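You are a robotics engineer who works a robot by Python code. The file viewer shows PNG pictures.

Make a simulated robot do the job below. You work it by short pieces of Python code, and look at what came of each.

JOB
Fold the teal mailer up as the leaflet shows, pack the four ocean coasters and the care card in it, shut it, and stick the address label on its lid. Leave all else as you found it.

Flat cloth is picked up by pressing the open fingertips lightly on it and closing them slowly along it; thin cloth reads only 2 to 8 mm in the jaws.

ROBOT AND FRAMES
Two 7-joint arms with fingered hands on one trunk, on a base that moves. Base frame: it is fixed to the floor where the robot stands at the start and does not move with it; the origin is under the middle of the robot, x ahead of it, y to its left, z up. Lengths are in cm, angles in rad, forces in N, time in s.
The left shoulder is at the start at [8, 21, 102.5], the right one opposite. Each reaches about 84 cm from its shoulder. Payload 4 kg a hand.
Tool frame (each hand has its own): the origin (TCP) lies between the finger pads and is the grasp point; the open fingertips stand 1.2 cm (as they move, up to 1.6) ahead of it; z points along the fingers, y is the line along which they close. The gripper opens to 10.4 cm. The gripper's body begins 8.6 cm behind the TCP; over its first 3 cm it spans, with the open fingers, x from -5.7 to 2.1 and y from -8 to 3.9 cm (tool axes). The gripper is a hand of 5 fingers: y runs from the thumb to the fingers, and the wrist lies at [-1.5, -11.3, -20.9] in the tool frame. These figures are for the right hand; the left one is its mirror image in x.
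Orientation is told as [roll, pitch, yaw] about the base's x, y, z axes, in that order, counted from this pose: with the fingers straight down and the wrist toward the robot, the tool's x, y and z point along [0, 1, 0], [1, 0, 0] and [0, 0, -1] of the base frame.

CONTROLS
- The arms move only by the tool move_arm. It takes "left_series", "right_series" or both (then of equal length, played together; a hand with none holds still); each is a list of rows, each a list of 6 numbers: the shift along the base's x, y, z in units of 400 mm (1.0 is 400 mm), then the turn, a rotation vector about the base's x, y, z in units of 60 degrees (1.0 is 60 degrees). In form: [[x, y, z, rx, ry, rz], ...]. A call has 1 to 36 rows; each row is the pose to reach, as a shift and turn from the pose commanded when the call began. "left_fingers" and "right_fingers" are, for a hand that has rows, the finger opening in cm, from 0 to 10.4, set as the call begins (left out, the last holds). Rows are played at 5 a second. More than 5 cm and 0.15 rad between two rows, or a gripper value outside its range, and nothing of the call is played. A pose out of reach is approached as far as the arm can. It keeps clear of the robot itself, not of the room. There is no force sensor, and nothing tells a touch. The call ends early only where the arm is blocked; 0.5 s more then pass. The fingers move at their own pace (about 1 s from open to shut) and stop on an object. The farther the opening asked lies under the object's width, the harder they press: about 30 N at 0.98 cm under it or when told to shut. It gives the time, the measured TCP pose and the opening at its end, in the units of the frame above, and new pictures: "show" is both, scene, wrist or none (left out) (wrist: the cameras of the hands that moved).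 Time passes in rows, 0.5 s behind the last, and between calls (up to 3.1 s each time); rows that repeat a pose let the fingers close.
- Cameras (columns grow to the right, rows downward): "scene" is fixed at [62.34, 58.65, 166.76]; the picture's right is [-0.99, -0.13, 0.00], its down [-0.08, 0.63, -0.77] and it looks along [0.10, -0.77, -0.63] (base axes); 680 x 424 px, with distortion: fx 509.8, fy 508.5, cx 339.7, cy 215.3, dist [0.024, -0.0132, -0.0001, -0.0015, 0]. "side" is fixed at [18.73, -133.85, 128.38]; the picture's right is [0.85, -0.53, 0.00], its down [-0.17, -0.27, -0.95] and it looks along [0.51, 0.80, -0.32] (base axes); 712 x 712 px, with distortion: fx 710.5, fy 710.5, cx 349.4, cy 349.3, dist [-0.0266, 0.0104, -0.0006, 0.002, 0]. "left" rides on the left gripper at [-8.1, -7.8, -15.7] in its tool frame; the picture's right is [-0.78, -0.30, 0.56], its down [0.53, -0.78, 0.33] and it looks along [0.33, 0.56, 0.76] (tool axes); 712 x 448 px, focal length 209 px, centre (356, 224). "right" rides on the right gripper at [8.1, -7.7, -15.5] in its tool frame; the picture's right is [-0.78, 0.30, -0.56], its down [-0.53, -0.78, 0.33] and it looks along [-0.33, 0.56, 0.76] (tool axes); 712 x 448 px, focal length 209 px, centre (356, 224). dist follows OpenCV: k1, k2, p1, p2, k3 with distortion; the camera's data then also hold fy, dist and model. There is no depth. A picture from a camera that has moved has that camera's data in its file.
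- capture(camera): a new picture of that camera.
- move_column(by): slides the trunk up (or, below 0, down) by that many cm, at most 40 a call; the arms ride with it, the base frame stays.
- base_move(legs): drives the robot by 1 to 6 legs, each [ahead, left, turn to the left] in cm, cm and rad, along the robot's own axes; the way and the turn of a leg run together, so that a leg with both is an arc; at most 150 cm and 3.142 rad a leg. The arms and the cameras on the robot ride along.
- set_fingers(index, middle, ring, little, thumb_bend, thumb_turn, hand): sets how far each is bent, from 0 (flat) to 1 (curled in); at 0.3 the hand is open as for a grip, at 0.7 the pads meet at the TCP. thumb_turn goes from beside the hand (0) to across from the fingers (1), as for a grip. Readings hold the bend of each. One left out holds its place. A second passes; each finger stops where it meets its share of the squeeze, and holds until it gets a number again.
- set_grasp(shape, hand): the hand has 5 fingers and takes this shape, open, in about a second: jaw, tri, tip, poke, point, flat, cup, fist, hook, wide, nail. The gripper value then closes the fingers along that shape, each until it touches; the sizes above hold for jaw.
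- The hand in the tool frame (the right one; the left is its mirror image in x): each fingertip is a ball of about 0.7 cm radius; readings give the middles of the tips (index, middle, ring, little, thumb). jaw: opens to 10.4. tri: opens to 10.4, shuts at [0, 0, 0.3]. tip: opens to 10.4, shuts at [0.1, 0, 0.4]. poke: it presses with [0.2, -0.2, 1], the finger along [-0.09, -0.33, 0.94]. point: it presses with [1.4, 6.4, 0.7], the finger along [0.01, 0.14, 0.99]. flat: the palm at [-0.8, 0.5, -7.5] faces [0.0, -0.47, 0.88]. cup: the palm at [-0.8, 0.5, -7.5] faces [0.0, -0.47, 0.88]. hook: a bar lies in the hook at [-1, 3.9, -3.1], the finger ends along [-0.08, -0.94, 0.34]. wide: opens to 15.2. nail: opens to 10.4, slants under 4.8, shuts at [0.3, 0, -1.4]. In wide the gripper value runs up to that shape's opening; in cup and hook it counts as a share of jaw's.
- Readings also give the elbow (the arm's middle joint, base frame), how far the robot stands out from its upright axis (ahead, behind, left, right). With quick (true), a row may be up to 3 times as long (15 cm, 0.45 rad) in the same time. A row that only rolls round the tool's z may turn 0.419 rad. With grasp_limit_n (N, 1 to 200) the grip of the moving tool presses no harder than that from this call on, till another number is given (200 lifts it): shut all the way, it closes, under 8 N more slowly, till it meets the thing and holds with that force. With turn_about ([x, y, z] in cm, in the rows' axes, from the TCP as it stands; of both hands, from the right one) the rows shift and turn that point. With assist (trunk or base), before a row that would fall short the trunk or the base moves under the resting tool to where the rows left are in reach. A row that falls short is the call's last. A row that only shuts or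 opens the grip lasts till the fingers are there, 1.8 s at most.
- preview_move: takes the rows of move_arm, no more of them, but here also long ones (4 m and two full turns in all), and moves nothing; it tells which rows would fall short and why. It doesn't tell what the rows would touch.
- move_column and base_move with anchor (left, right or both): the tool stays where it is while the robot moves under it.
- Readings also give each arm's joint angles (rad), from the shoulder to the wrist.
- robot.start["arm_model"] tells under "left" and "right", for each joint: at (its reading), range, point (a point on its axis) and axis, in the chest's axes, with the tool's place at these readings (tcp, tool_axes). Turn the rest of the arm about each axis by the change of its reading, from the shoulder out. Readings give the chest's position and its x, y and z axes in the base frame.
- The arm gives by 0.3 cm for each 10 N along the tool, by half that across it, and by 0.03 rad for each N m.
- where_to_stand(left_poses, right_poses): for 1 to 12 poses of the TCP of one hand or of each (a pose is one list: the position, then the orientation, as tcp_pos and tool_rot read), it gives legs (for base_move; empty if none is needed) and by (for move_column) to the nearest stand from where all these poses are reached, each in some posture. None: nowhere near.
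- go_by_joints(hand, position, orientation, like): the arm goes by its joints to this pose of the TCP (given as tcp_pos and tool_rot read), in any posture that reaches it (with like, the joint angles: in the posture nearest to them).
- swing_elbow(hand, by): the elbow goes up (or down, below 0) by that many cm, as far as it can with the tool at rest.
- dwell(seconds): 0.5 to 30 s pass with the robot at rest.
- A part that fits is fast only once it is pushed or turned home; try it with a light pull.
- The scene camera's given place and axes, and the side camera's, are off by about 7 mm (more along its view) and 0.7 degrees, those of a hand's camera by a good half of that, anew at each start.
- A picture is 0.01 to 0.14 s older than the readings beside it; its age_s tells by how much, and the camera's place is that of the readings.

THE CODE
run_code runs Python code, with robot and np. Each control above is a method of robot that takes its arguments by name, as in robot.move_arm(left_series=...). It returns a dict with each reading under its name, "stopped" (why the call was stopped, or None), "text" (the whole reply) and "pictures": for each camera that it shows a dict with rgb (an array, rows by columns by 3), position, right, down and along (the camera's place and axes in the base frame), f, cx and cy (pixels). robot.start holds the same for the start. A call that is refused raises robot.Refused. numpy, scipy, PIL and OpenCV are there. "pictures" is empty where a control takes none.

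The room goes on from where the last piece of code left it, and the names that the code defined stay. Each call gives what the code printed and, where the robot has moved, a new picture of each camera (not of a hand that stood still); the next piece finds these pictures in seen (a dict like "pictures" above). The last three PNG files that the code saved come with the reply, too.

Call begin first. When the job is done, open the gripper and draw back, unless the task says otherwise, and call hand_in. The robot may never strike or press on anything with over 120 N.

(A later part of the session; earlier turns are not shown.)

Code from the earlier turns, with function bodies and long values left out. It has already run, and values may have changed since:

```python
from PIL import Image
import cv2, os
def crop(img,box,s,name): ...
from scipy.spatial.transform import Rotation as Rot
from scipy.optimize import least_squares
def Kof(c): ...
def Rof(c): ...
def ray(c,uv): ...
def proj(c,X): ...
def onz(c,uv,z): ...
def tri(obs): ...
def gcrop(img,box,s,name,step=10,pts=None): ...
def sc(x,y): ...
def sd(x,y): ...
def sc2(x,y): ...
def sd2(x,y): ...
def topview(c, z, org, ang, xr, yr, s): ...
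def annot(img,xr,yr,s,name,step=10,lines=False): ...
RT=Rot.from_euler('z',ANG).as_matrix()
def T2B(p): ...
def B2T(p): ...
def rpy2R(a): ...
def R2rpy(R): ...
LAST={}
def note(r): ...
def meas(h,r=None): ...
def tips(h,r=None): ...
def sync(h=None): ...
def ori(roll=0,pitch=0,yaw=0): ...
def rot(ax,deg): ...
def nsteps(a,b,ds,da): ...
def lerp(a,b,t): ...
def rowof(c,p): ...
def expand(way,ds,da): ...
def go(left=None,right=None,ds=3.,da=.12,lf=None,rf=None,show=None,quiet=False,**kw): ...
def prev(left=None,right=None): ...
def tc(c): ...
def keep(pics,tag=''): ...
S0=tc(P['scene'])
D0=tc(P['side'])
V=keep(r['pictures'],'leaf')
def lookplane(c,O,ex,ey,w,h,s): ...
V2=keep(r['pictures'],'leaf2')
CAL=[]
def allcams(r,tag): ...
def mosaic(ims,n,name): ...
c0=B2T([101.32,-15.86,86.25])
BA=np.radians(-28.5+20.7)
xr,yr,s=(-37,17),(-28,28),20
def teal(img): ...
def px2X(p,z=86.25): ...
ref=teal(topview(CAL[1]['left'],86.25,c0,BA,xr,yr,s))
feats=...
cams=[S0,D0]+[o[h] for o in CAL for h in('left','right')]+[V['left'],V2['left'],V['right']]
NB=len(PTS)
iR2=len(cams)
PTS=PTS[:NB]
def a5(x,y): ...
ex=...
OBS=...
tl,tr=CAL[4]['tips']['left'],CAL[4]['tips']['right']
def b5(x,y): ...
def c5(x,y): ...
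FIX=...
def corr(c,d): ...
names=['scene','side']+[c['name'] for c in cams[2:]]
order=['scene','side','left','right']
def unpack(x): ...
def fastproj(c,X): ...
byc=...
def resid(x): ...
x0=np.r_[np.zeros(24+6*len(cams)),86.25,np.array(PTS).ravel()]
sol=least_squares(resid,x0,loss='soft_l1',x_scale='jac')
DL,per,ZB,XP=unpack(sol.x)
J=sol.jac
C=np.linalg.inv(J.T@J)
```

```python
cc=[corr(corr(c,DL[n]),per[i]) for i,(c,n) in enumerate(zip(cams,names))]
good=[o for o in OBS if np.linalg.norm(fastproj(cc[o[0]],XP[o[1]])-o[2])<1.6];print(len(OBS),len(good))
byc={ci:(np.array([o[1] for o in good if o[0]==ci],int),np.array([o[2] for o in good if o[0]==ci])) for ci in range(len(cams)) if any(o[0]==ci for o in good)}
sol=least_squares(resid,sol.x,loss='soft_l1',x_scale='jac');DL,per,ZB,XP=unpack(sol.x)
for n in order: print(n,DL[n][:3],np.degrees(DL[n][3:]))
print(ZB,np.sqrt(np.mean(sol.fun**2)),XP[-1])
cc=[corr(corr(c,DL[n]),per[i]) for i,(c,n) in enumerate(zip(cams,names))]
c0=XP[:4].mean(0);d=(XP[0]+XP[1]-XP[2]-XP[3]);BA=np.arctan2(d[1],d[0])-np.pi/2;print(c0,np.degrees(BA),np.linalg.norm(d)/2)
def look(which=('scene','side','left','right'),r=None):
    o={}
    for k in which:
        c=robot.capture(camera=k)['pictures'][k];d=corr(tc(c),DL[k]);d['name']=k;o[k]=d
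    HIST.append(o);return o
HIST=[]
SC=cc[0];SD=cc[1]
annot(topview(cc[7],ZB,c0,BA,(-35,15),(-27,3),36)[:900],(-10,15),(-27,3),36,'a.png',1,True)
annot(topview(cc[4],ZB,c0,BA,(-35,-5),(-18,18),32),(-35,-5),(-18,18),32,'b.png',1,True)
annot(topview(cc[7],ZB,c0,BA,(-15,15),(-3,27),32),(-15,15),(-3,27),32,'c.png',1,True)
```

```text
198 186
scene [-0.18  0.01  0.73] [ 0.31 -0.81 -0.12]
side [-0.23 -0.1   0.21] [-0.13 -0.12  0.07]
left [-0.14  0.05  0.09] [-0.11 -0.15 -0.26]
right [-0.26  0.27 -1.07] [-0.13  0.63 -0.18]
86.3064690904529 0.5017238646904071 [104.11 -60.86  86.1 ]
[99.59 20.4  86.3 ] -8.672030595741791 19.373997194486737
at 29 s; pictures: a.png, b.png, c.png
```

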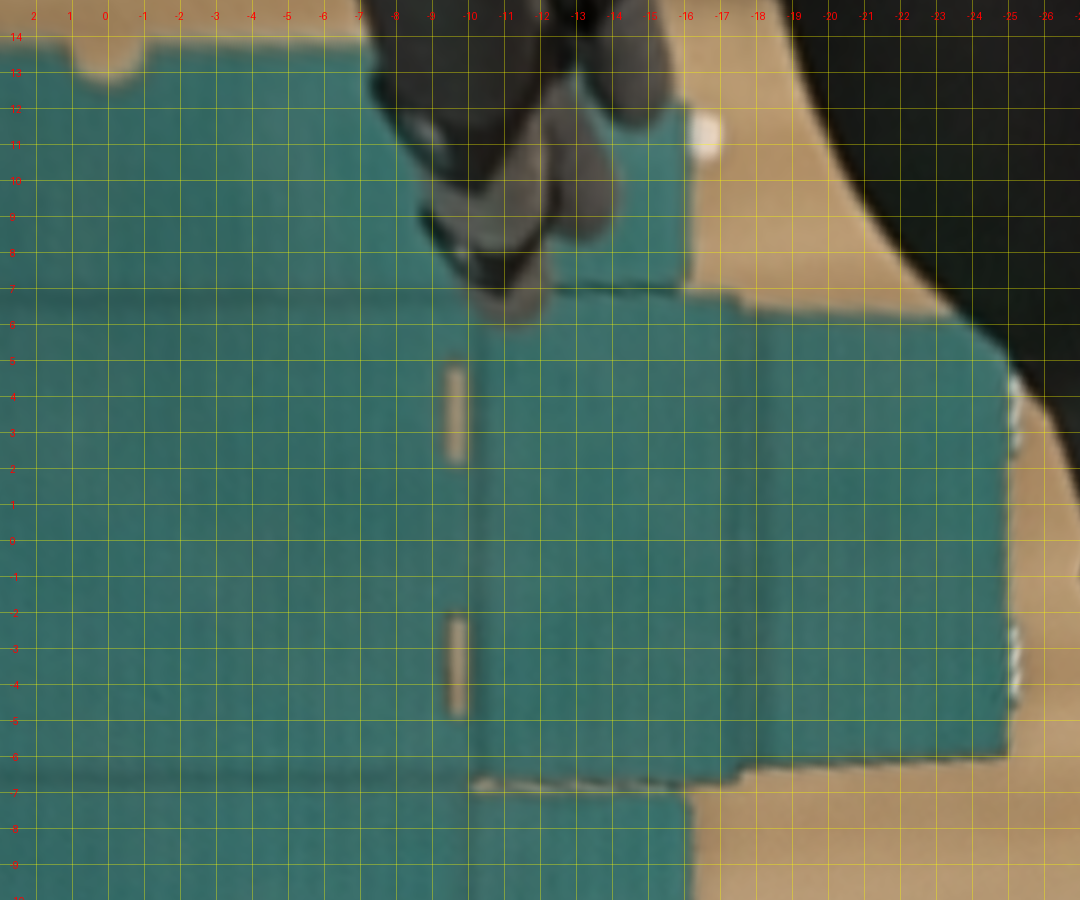

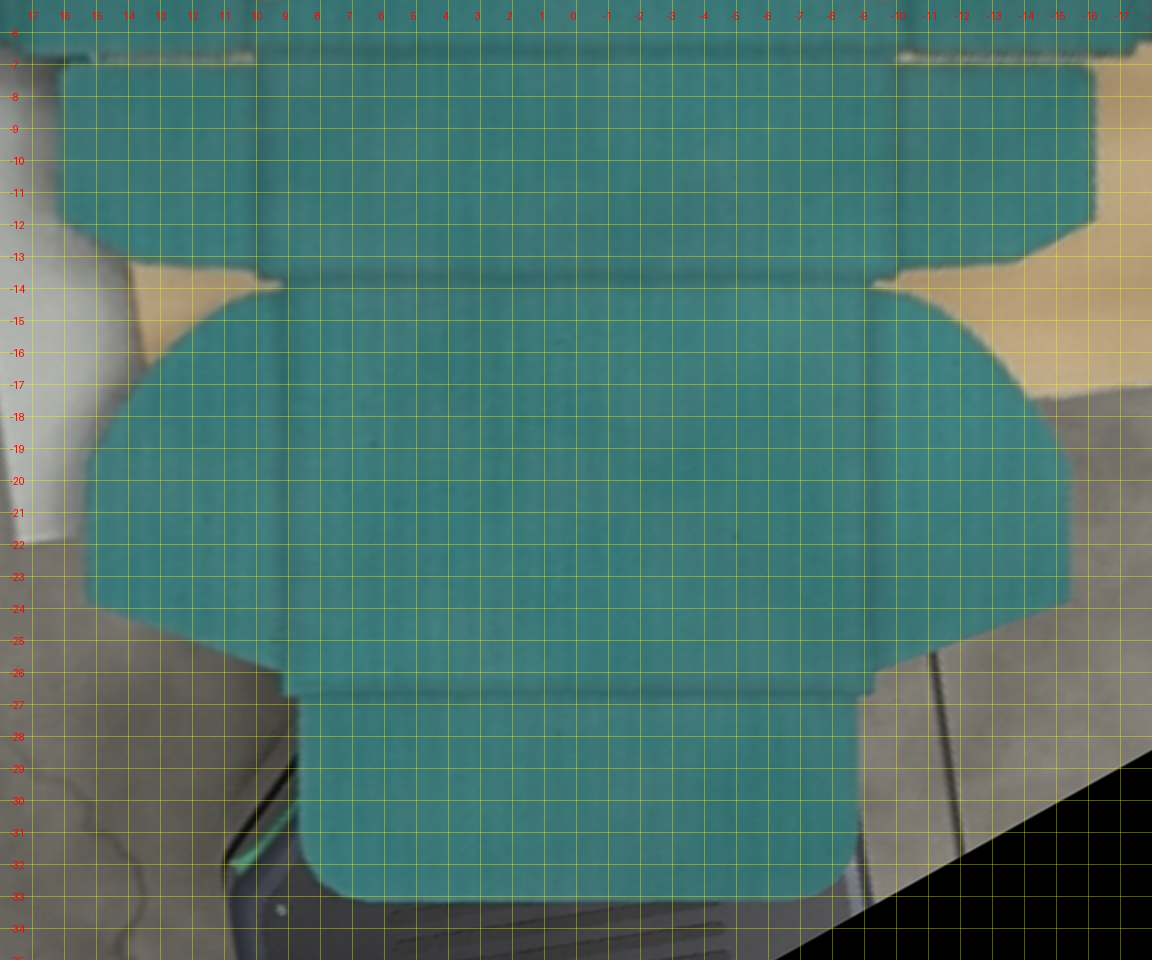

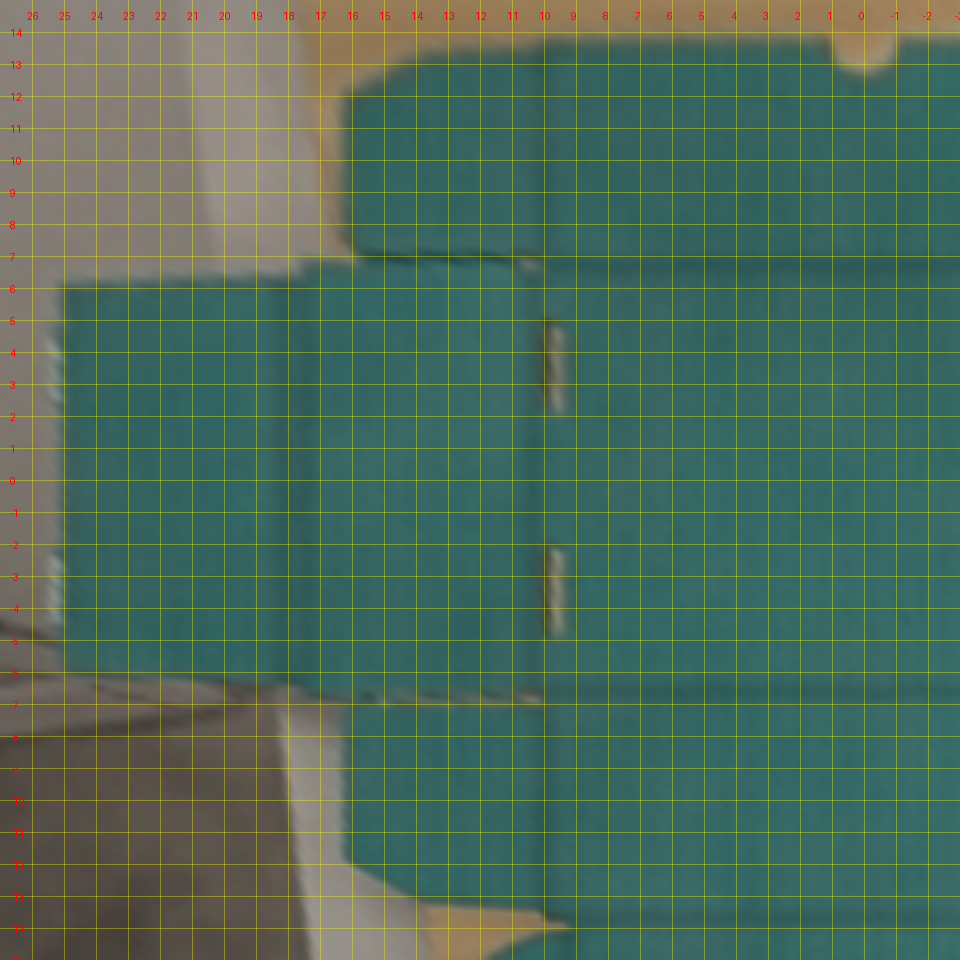

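```python
go(right=[(np.array([88,-20,112]),ori()),(np.array([84,-48,108]),ori(0,0,0))],left=(np.array([85,48,108]),ori()))
ims=[];SH={}
def handshot(h='right',w=130):
    c=look(('side',))['side'];p,R=meas(h);u=fastproj(c,p+R@np.array([0,-1,-7.])).astype(int)
    im=np.pad(c['rgb'],((200,200),(200,200),(0,0)))[u[1]+200-w:u[1]+200+w,u[0]+200-w:u[0]+200+w]
    return cv2.resize(im,None,fx=1.5,fy=1.5,interpolation=cv2.INTER_CUBIC)
for sh,w in[('jaw',None),('jaw',0),('point',None),('poke',None),('flat',None),('hook',None),('nail',4),('nail',0),('tip',0),('tri',2),('fist',None),('wide',None)]:
    r=note(robot.set_grasp(shape=sh,hand='right'))
    if w is not None: r=go(right=[(None,None)]*3,rf=w,quiet=True)
    SH[sh,w]=r['right_fingertips'];print(sh,w,r['right_gripper_width'],r['right_bend'],r['right_fingertips'])
    im=handshot();cv2.putText(im,'%s %s'%(sh,w),(5,20),0,.6,(255,255,0),2);ims.append(im)
mosaic(ims,4,'a.png')
```

```text
left tcp [ 84.67  48.04 108.12] err [-0.33  0.04  0.12] rot err 0.3 w 10.38 q [1.23, 1.285, -1.063, 1.861, 1.108, -1.541, 0.424]
right tcp [ 83.63 -47.96 108.11] err [-0.37  0.04  0.11] rot err 0.2 w 10.37 q [1.342, 1.41, -0.873, 0.897, 1.337, -1.44, -0.579]
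jaw None 10.37 [0.3, 0.3, 0.3, 0.3, 0.3, 0.97] [[0.54, 5.84, 0.26], [-1.09, 5.93, 0.39], [-2.81, 5.9, -0.02], [-4.26, 5.78, -1.83], [0.06, -5.94, 0.18]]
jaw 0 0.01 [0.7, 0.71, 0.71, 0.71, 0.73, 1.0] [[0.61, 0.41, 0.41], [-0.68, 0.39, 0.4], [-2.64, 0.45, 0.06], [-4.27, 0.62, -1.2], [0.15, -0.15, 0.02]]
point None 0.01 [0.27, 0.97, 0.98, 0.96, 0.96, 0.58] [[1.39, 6.49, -0.02], [-0.99, -0.84, -5.21], [-2.49, -1.02, -5.9], [-3.61, -1.08, -6.15], [1.81, 3.35, -2.82]]
poke None 0.01 [0.67, 0.9, 0.92, 0.94, 1.0, 0.95] [[0.19, 0.75, 0.47], [-0.98, -0.41, -4.2], [-2.49, -0.65, -5.06], [-3.67, -0.85, -5.77], [0.96, 0.15, -3.89]]
flat None 9.6 [0.01, 0.05, 0.04, 0.12, 0.34, 0.11] [[1.02, 9.49, -2.28], [-1.1, 9.9, -1.3], [-3.21, 9.28, -1.91], [-5.6, 6.83, -2.89], [4.38, 5.53, -4.82]]
hook None 3.97 [0.58, 0.48, 0.53, 0.61, 0.74, 0.18] [[0.77, 3.48, -1.65], [-1.01, 4.03, -0.78], [-2.77, 3.47, -1.33], [-4.78, 2.7, -2.78], [4.9, 5.04, -4.24]]
nail 4 4.03 [0.65, 0.93, 0.95, 0.96, 0.43, 1.0] [[0.11, 2.72, -1.35], [-0.92, -0.36, -4.73], [-2.51, -0.7, -5.43], [-3.73, -0.78, -6.24], [0.1, -2.8, -1.45]]
nail 0 0.0 [0.77, 0.96, 0.98, 0.99, 0.52, 1.0] [[0.41, 0.22, -1.39], [-0.88, -0.42, -5.1], [-2.55, -0.7, -5.78], [-3.59, -0.81, -6.58], [0.17, -0.59, -1.48]]
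tip 0 4.61 [0.38, 0.93, 0.95, 0.96, 0.75, 1.0] [[-0.05, 4.41, 0.59], [-0.96, -0.35, -4.73], [-2.45, -0.67, -5.63], [-3.63, -0.73, -6.13], [0.0, -0.07, 0.18]]
tri 2 2.1 [0.62, 0.62, 0.95, 0.96, 0.62, 1.0] [[0.92, 1.68, 0.35], [-0.91, 1.73, 0.44], [-2.46, -0.69, -5.5], [-3.58, -0.76, -6.02], [-0.01, -1.81, 0.33]]
fist None 0.0 [0.98, 0.99, 0.96, 0.95, 0.88, 0.63] [[0.53, -0.6, -5.35], [-0.89, -0.78, -5.6], [-2.51, -1.1, -5.72], [-3.74, -1.04, -6.02], [2.1, 2.13, -1.99]]
wide None 14.78 [0.18, 0.21, 0.16, 0.14, 0.0, 1.0] [[0.58, 7.79, -1.24], [-1.08, 7.5, -1.0], [-2.78, 7.95, -1.35], [-4.51, 6.76, -2.77], [0.19, -8.2, -1.19]]
at 67 s; pictures: scene, right, left, side, a.png
```

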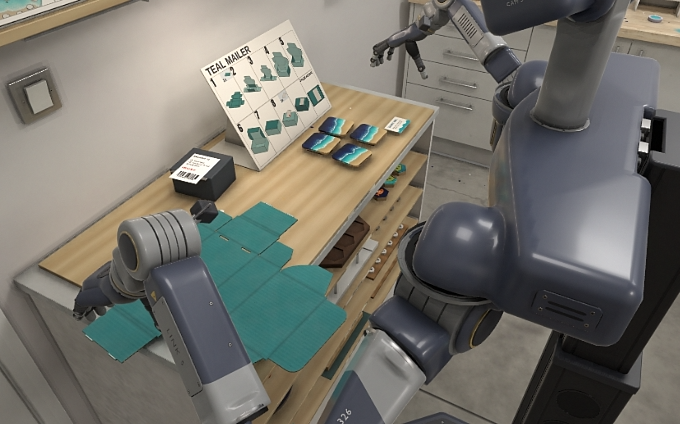

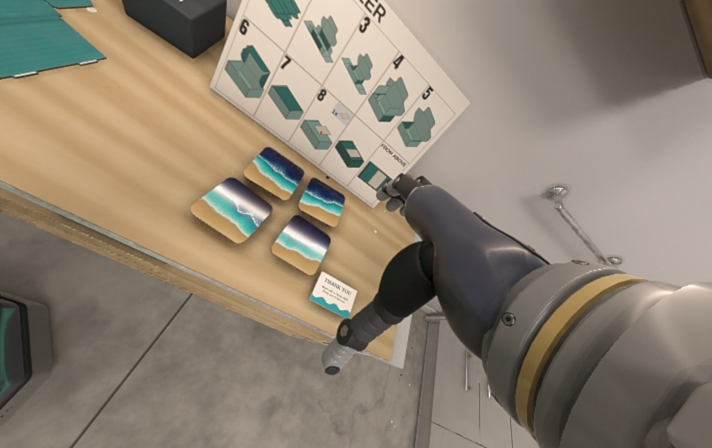

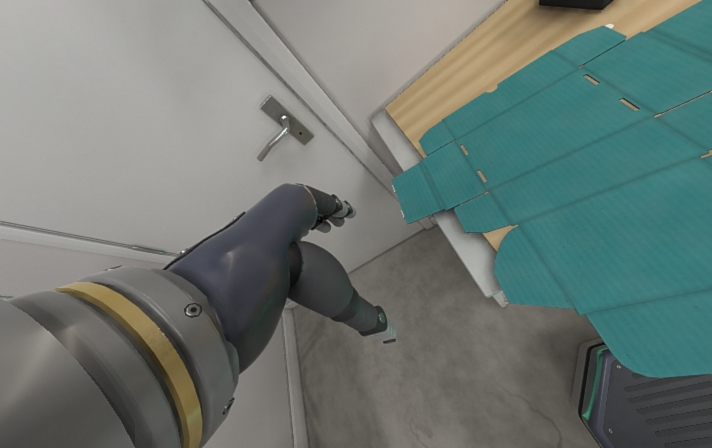

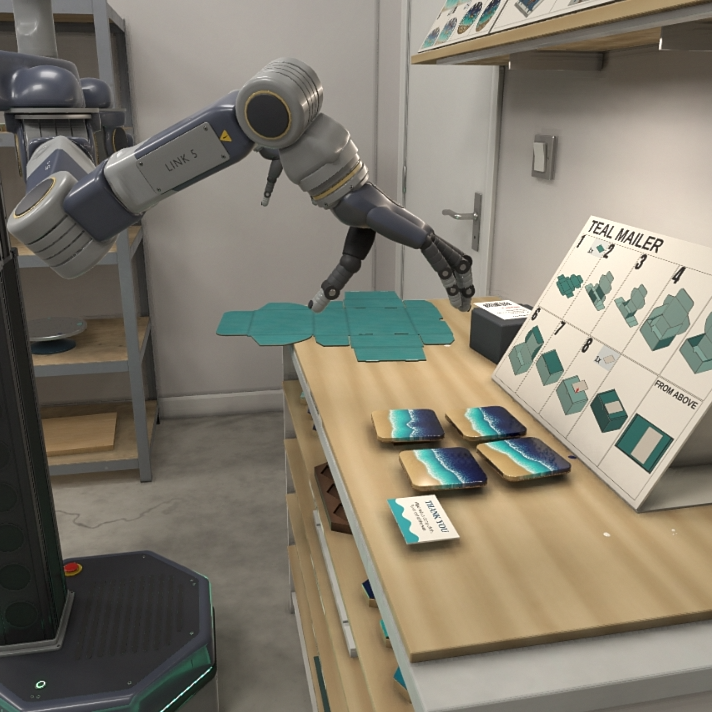

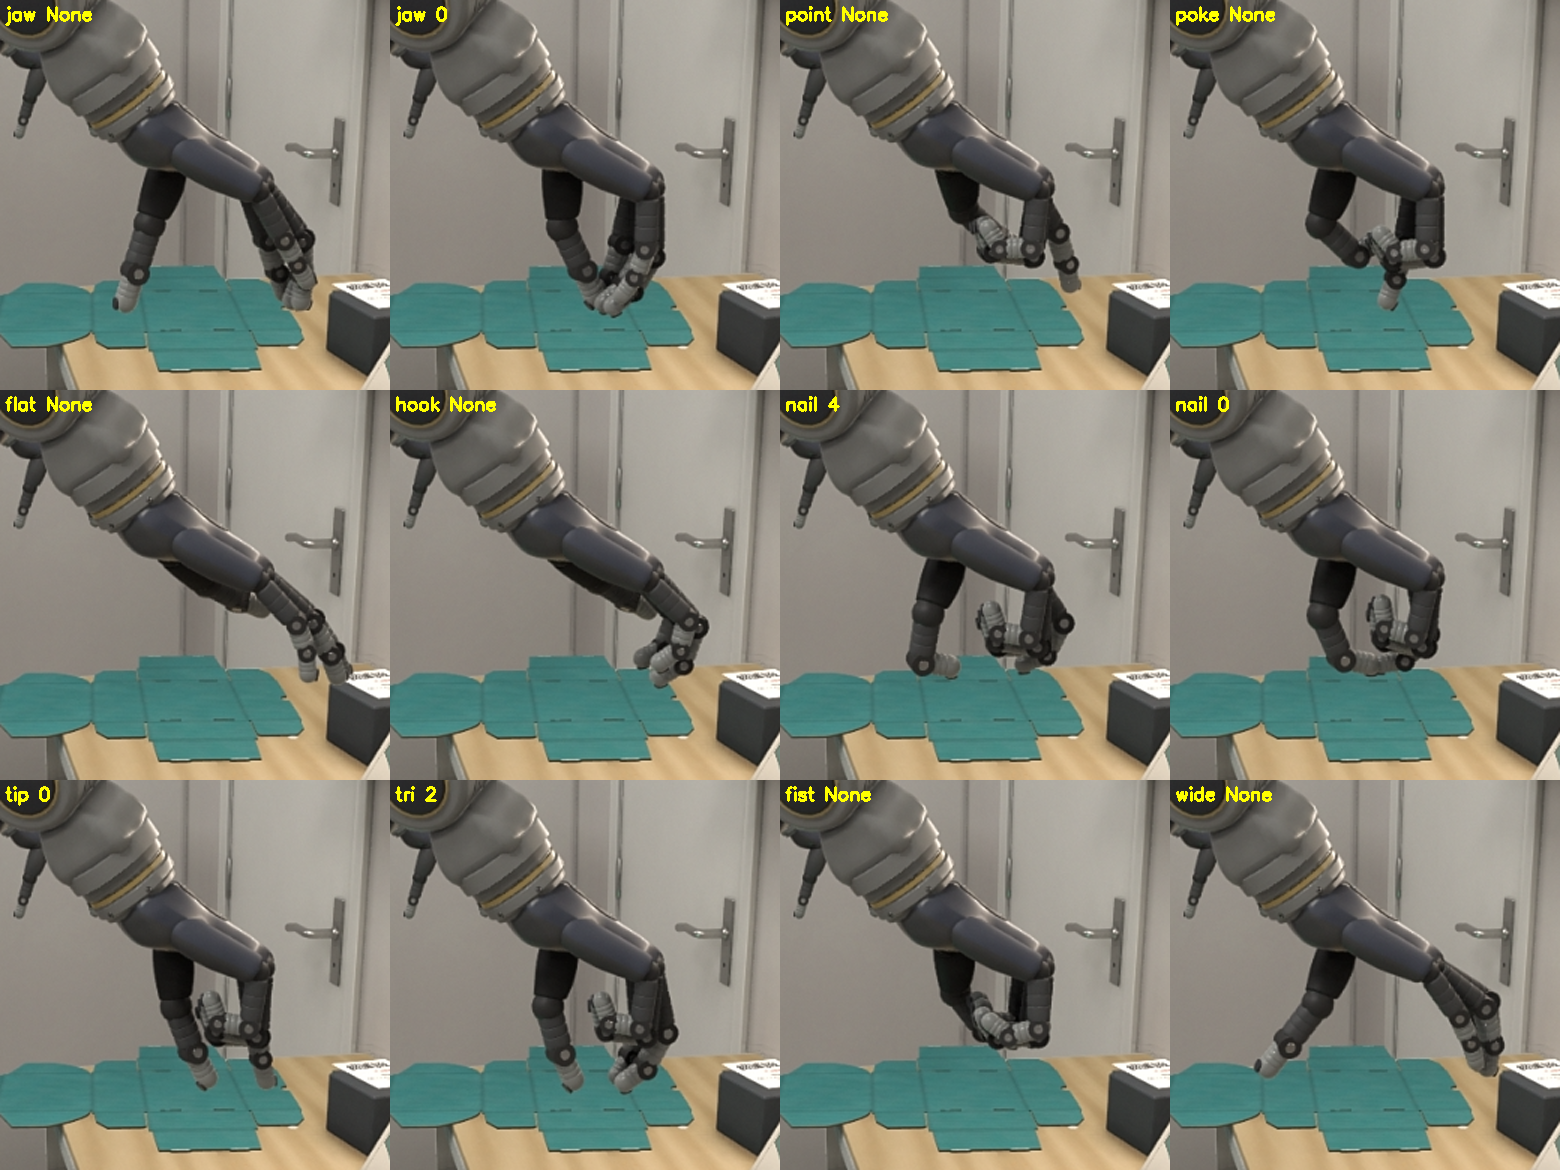

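```python
r=note(robot.set_grasp(shape='jaw',hand='right'))
SW=[];ims=[]
for b in(0,.15,.3,.45,.6,.7,.85,1.):
    for _ in range(2): r=note(robot.set_fingers(index=b,middle=b,ring=b,little=b,thumb_bend=0,thumb_turn=1,hand='right'))
    SW.append((b,np.array(r['right_fingertips'])));print(b,r['right_bend'],r['right_fingertips'])
    if b in(0,.45,.7,.85): ims.append(handshot())
TW=[]
for t,b in[(1,0),(1,.15),(1,.3),(1,.5),(1,.7),(1,.85),(1,1),(.5,1),(.5,.5),(.5,0),(0,0),(0,.5),(0,1)]:
    for _ in range(2): r=note(robot.set_fingers(index=0,middle=0,ring=0,little=0,thumb_bend=b,thumb_turn=t,hand='right'))
    TW.append((t,b,np.array(r['right_fingertips'][4])));print(t,b,r['right_bend'][4:],r['right_fingertips'][4])
    if (t,b) in[(1,.5),(1,1),(0,0),(0,1)]: ims.append(handshot())
mosaic(ims,4,'a.png')
```

```text
0 [0.0, 0.01, 0.01, 0.0, 0.07, 0.99] [[1.19, 9.64, -2.49], [-1.08, 10.6, -2.03], [-3.18, 9.67, -2.41], [-5.41, 7.53, -3.61], [0.15, -7.75, -0.83]]
0.15 [0.14, 0.15, 0.15, 0.16, 0.0, 1.0] [[0.83, 7.97, -0.86], [-1.09, 8.38, -0.25], [-2.95, 8.02, -1.05], [-4.82, 6.61, -2.59], [0.15, -7.75, -0.83]]
0.3 [0.3, 0.3, 0.3, 0.33, 0.0, 1.0] [[0.65, 5.8, 0.31], [-1.15, 5.92, 0.36], [-2.83, 5.98, -0.01], [-4.2, 5.47, -1.83], [0.15, -7.75, -0.83]]
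0.45 [0.46, 0.45, 0.45, 0.46, 0.0, 1.0] [[0.57, 3.93, 0.38], [-1.1, 4.03, 0.41], [-2.66, 4.08, -0.09], [-4.24, 3.9, -1.23], [0.15, -7.75, -0.83]]
0.6 [0.6, 0.6, 0.6, 0.47, 0.0, 1.0] [[0.58, 1.96, 0.37], [-1.13, 2.01, 0.42], [-2.73, 2.1, 0.04], [-4.72, 3.68, -1.09], [0.15, -7.75, -0.83]]
0.7 [0.7, 0.7, 0.7, 0.7, 0.0, 1.0] [[0.62, 0.66, 0.39], [-1.07, 0.61, 0.39], [-2.66, 0.75, 0.0], [-4.17, 1.04, -1.16], [0.15, -7.75, -0.83]]
0.85 [0.85, 0.85, 0.85, 0.85, 0.0, 1.0] [[0.53, -1.61, -2.64], [-0.98, -1.26, -2.72], [-2.43, -1.62, -3.23], [-3.38, -1.42, -3.89], [0.15, -7.75, -0.83]]
1.0 [1.0, 1.0, 1.0, 1.0, 0.0, 1.0] [[0.57, -0.65, -5.67], [-0.98, -0.68, -5.72], [-2.4, -0.93, -6.17], [-3.74, -0.88, -6.67], [0.15, -7.75, -0.83]]
1 0 [0.0, 1.0] [0.15, -7.75, -0.83]
1 0.15 [0.23, 0.98] [0.13, -7.25, -0.38]
1 0.3 [0.3, 0.99] [-0.02, -6.01, 0.1]
1 0.5 [0.32, 1.0] [-0.21, -4.72, 0.39]
1 0.7 [0.32, 1.0] [-0.14, -1.53, 0.64]
1 0.85 [0.93, 0.8] [0.76, 1.48, -0.8]
1 1 [1.0, 0.03] [3.97, 4.03, -4.25]
0.5 1 [0.98, 0.06] [3.93, 3.99, -4.72]
0.5 0.5 [0.39, 0.39] [6.33, -3.24, -1.41]
0.5 0 [0.06, 0.47] [7.24, -7.2, -2.97]
0 0 [0.04, 0.0] [10.62, -4.53, -8.87]
0 0.5 [0.4, 0.09] [10.1, -0.38, -7.36]
0 1 [0.99, 0.0] [3.9, 4.4, -5.25]
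at 114 s; pictures: scene, right, side, a.png
```

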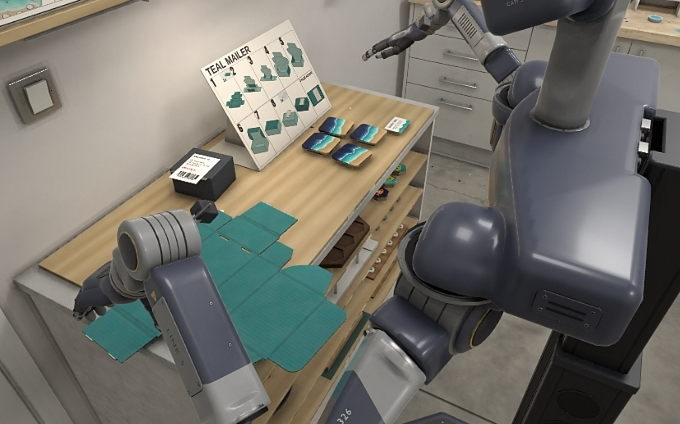

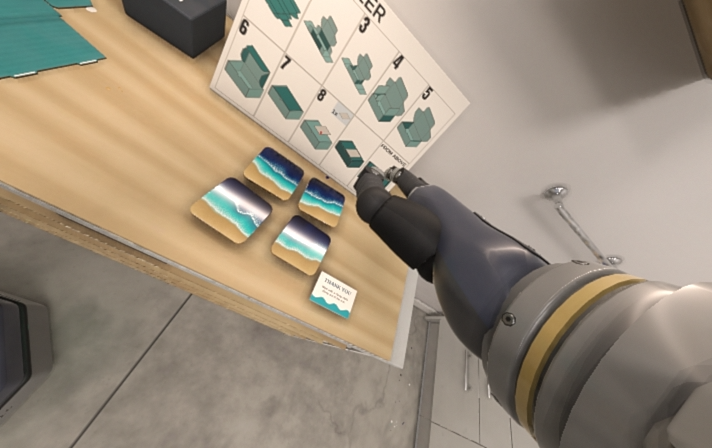

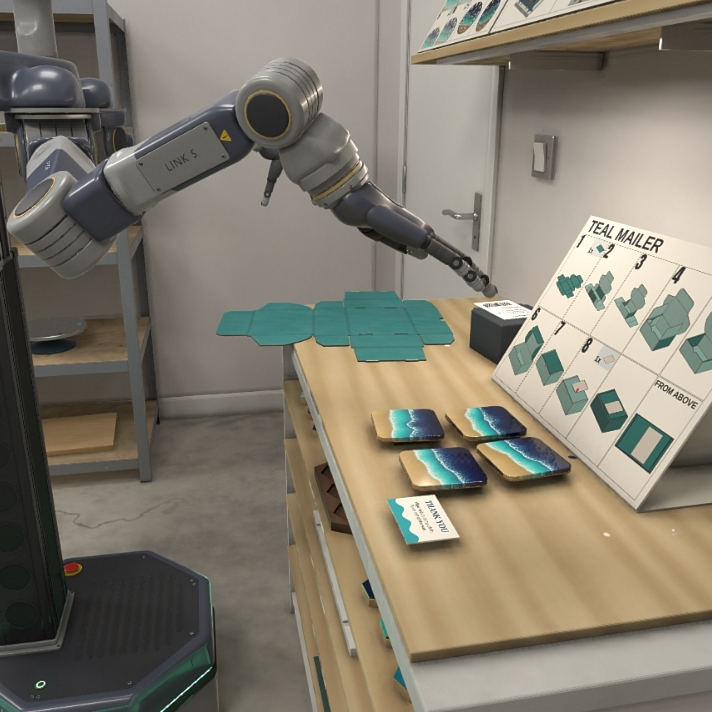

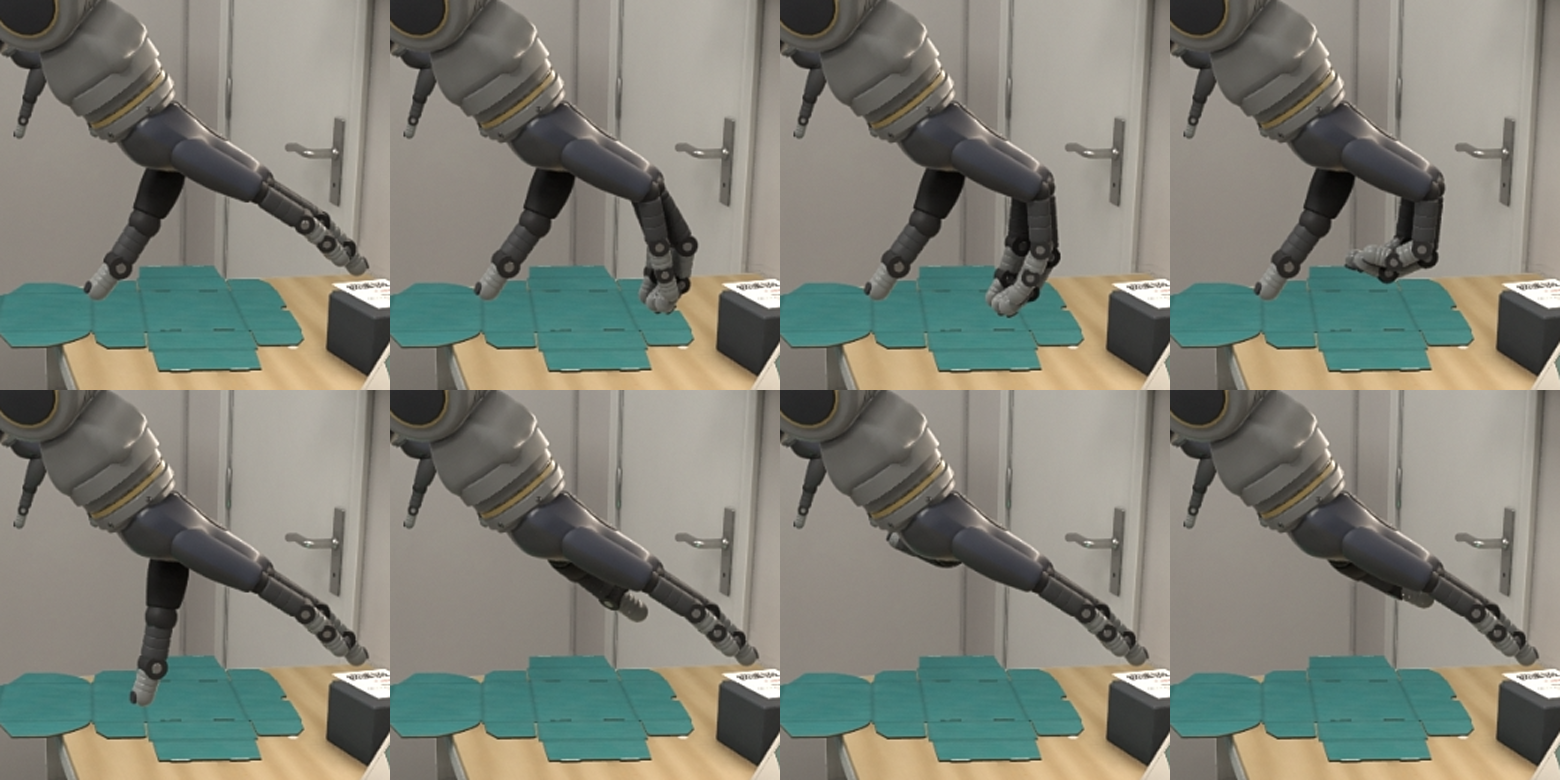

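```python
AM=robot.start['arm_model']
def chest(r=None):
    r=r or LAST;A=np.array(r['chest axes']);return B2T(r['chest position']),RT.T@A.T
def fk(h,q,ch=None):
    m=AM[h];R=np.eye(3);t=np.zeros(3);pts=[];axs=[]
    for i in range(7):
        a=np.array(m['axis'][i]);a/=np.linalg.norm(a);p=np.array(m['point'][i])
        pts.append(R@p+t);axs.append(R@a)
        Ri=Rot.from_rotvec(a*(q[i]-m['at'][i])).as_matrix();t=t+R@(p-Ri@p);R=R@Ri
    cp,cR=ch or chest()
    return cp+cR@(R@np.array(m['tcp'])+t),cR@R@np.array(m['tool_axes']).T,cp+np.array(pts)@cR.T,np.array(axs)@cR.T
for h in('left','right'):
    p,R,pts,_=fk(h,LAST[h+'_joint angles']);print(p-meas(h)[0],np.degrees(Rot.from_matrix(R@meas(h)[1].T).magnitude()),pts[3],B2T(LAST[h+'_elbow']))
def ik(h,pose,q0,ch=None,it=40):
    q=np.array(q0,float);rg=np.array(AM[h]['range']);ch=ch or chest()
    for _ in range(it):
        p,R,pts,ax=fk(h,q,ch)
        e=np.r_[(pose[0]-p)/30,Rot.from_matrix(pose[1]@R.T).as_rotvec()]
        if np.linalg.norm(e)<1e-3:break
        J=np.c_[np.cross(ax,p-pts)/30,ax].T
        mg=np.minimum(q-rg[:,0],rg[:,1]-q);W=np.diag(np.clip(mg/.4,.02,1))
        dq=W@J.T@np.linalg.solve(J@W@J.T+1e-3*np.eye(6),e);dq*=min(1,.3/max(abs(dq).max(),1e-9))
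        q=np.clip(q+dq,rg[:,0],rg[:,1])
    return q,np.linalg.norm(e[:3])*30,np.degrees(np.linalg.norm(e[3:]))
KN=np.array([[.9,2.6,-7.75],[-1.1,2.9,-7.8],[-2.9,2.2,-8.1],[-4.6,1.2,-8.2]])
LK=np.array([[4.8,2.6,1.4],[5.0,3.2,1.45],[5.0,3.0,1.4],[4.4,2.2,1.3]])
def chain(K,L,T,sign=1,nrm=None):
    d=T-K;D=np.linalg.norm(d);th=np.linspace(0,1.6,81)
    x=L[0]+L[1]*np.cos(th)+L[2]*np.cos(2*th);y=L[1]*np.sin(th)+L[2]*np.sin(2*th)
    i=np.argmin(abs(np.hypot(x,y)-D));t=th[i];al=np.arctan2(y[i],x[i])
    e1=d/D;e2=np.cross([1,0,0],e1)*sign;e2/=np.linalg.norm(e2)
    di=lambda a:np.cos(a)*e1+np.sin(a)*e2
    p1=K+L[0]*di(-al);p2=p1+L[1]*di(t-al);return [K,p1,p2,T]
def handcaps(h,ft):
    ft=np.array(ft,float).copy();m=np.array([1 if h=='right' else -1,1,1]);ft*=m;C=[]
    for i in range(4):
        c=chain(KN[i],LK[i],ft[i]);C+=[(c[0],c[1],.85,'f%d'%i),(c[1],c[2],.75,'f%d'%i),(c[2],c[3],.7,'t%d'%i)]
        C.append((np.array([KN[i][0]*.6-.6,-3.3,-12.2]),KN[i]-[0,.6,.4],1.35,'palm'))
    c=chain(np.array([.4,-3.0,-9.9]),np.array([4.85,3,2.3]),ft[4],-1)
    C+=[(c[0],c[1],1.3,'th'),(c[1],c[2],.9,'th'),(c[2],c[3],.75,'t4')]
    C+=[(np.array([-1.5,-5.6,-13.6]),np.array([-1.5,-7.2,-15.4]),4.3,'flange'),(np.array([-1.5,-7.2,-15.4]),np.array([-1.5,-11.3,-20.9]),4.3,'wrist'),(np.array([8.1,-7.7,-15.5]),np.array([8.6,-8.6,-16.8]),2.2,'cam')]
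    return [(a*m,b*m,r,n) for a,b,r,n in C]
def worldcaps(h,pose,ft,q=None):
    C=[(pose[0]+pose[1]@a,pose[0]+pose[1]@b,r,n) for a,b,r,n in handcaps(h,ft)]
    if q is not None:
        _,_,pts,_=fk(h,q);C+=[(pts[3],pts[5],4.8,'fore'),(pts[1],pts[3],5.5,'upper')]
    return C
def drawcaps(im,c,C,s=1,off=(0,0),col=(255,255,0)):
    for a,b,r,n in C:
        za=(a-c['position'])@c['along'];zb=(b-c['position'])@c['along']
        if min(za,zb)<4: continue
        ua,ub=[(fastproj(c,x)-off+.5)*s for x in(a,b)]
        cv2.line(im,tuple(map(int,ua)),tuple(map(int,ub)),col,1,cv2.LINE_AA)
        for u,z in((ua,za),(ub,zb)): cv2.circle(im,tuple(map(int,u)),int(r*c['f']/z*s),col,1,cv2.LINE_AA)
def nowcaps(h): return worldcaps(h,meas(h),LAST[h+'_fingertips'],LAST[h+'_joint angles'])
r=note(robot.set_grasp(shape='jaw',hand='right'));go(right=[(None,None)]*3,rf=3,quiet=True)
o=look()
im=cv2.resize(o['side']['rgb'][30:340,180:500],None,fx=3.5,fy=3.5,interpolation=cv2.INTER_CUBIC);drawcaps(im,o['side'],nowcaps('right'),3.5,np.array([180,30]));Image.fromarray(im).save('a.png')
im=cv2.resize(o['scene']['rgb'],None,fx=2,fy=2,interpolation=cv2.INTER_CUBIC);drawcaps(im,o['scene'],nowcaps('right')+nowcaps('left'),2);Image.fromarray(im).save('b.png')
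```

```text
[-0.1   0.1   0.06] 0.1199178020828773 [ 51.98  63.67 112.94] [ 51.85  63.78 113.34]
[-0.1   0.07  0.09] 0.08168219655462224 [ 49.33 -34.78 116.23] [ 49.27 -34.75 116.37]
at 117 s; pictures: scene, right, side, a.png, b.png
```

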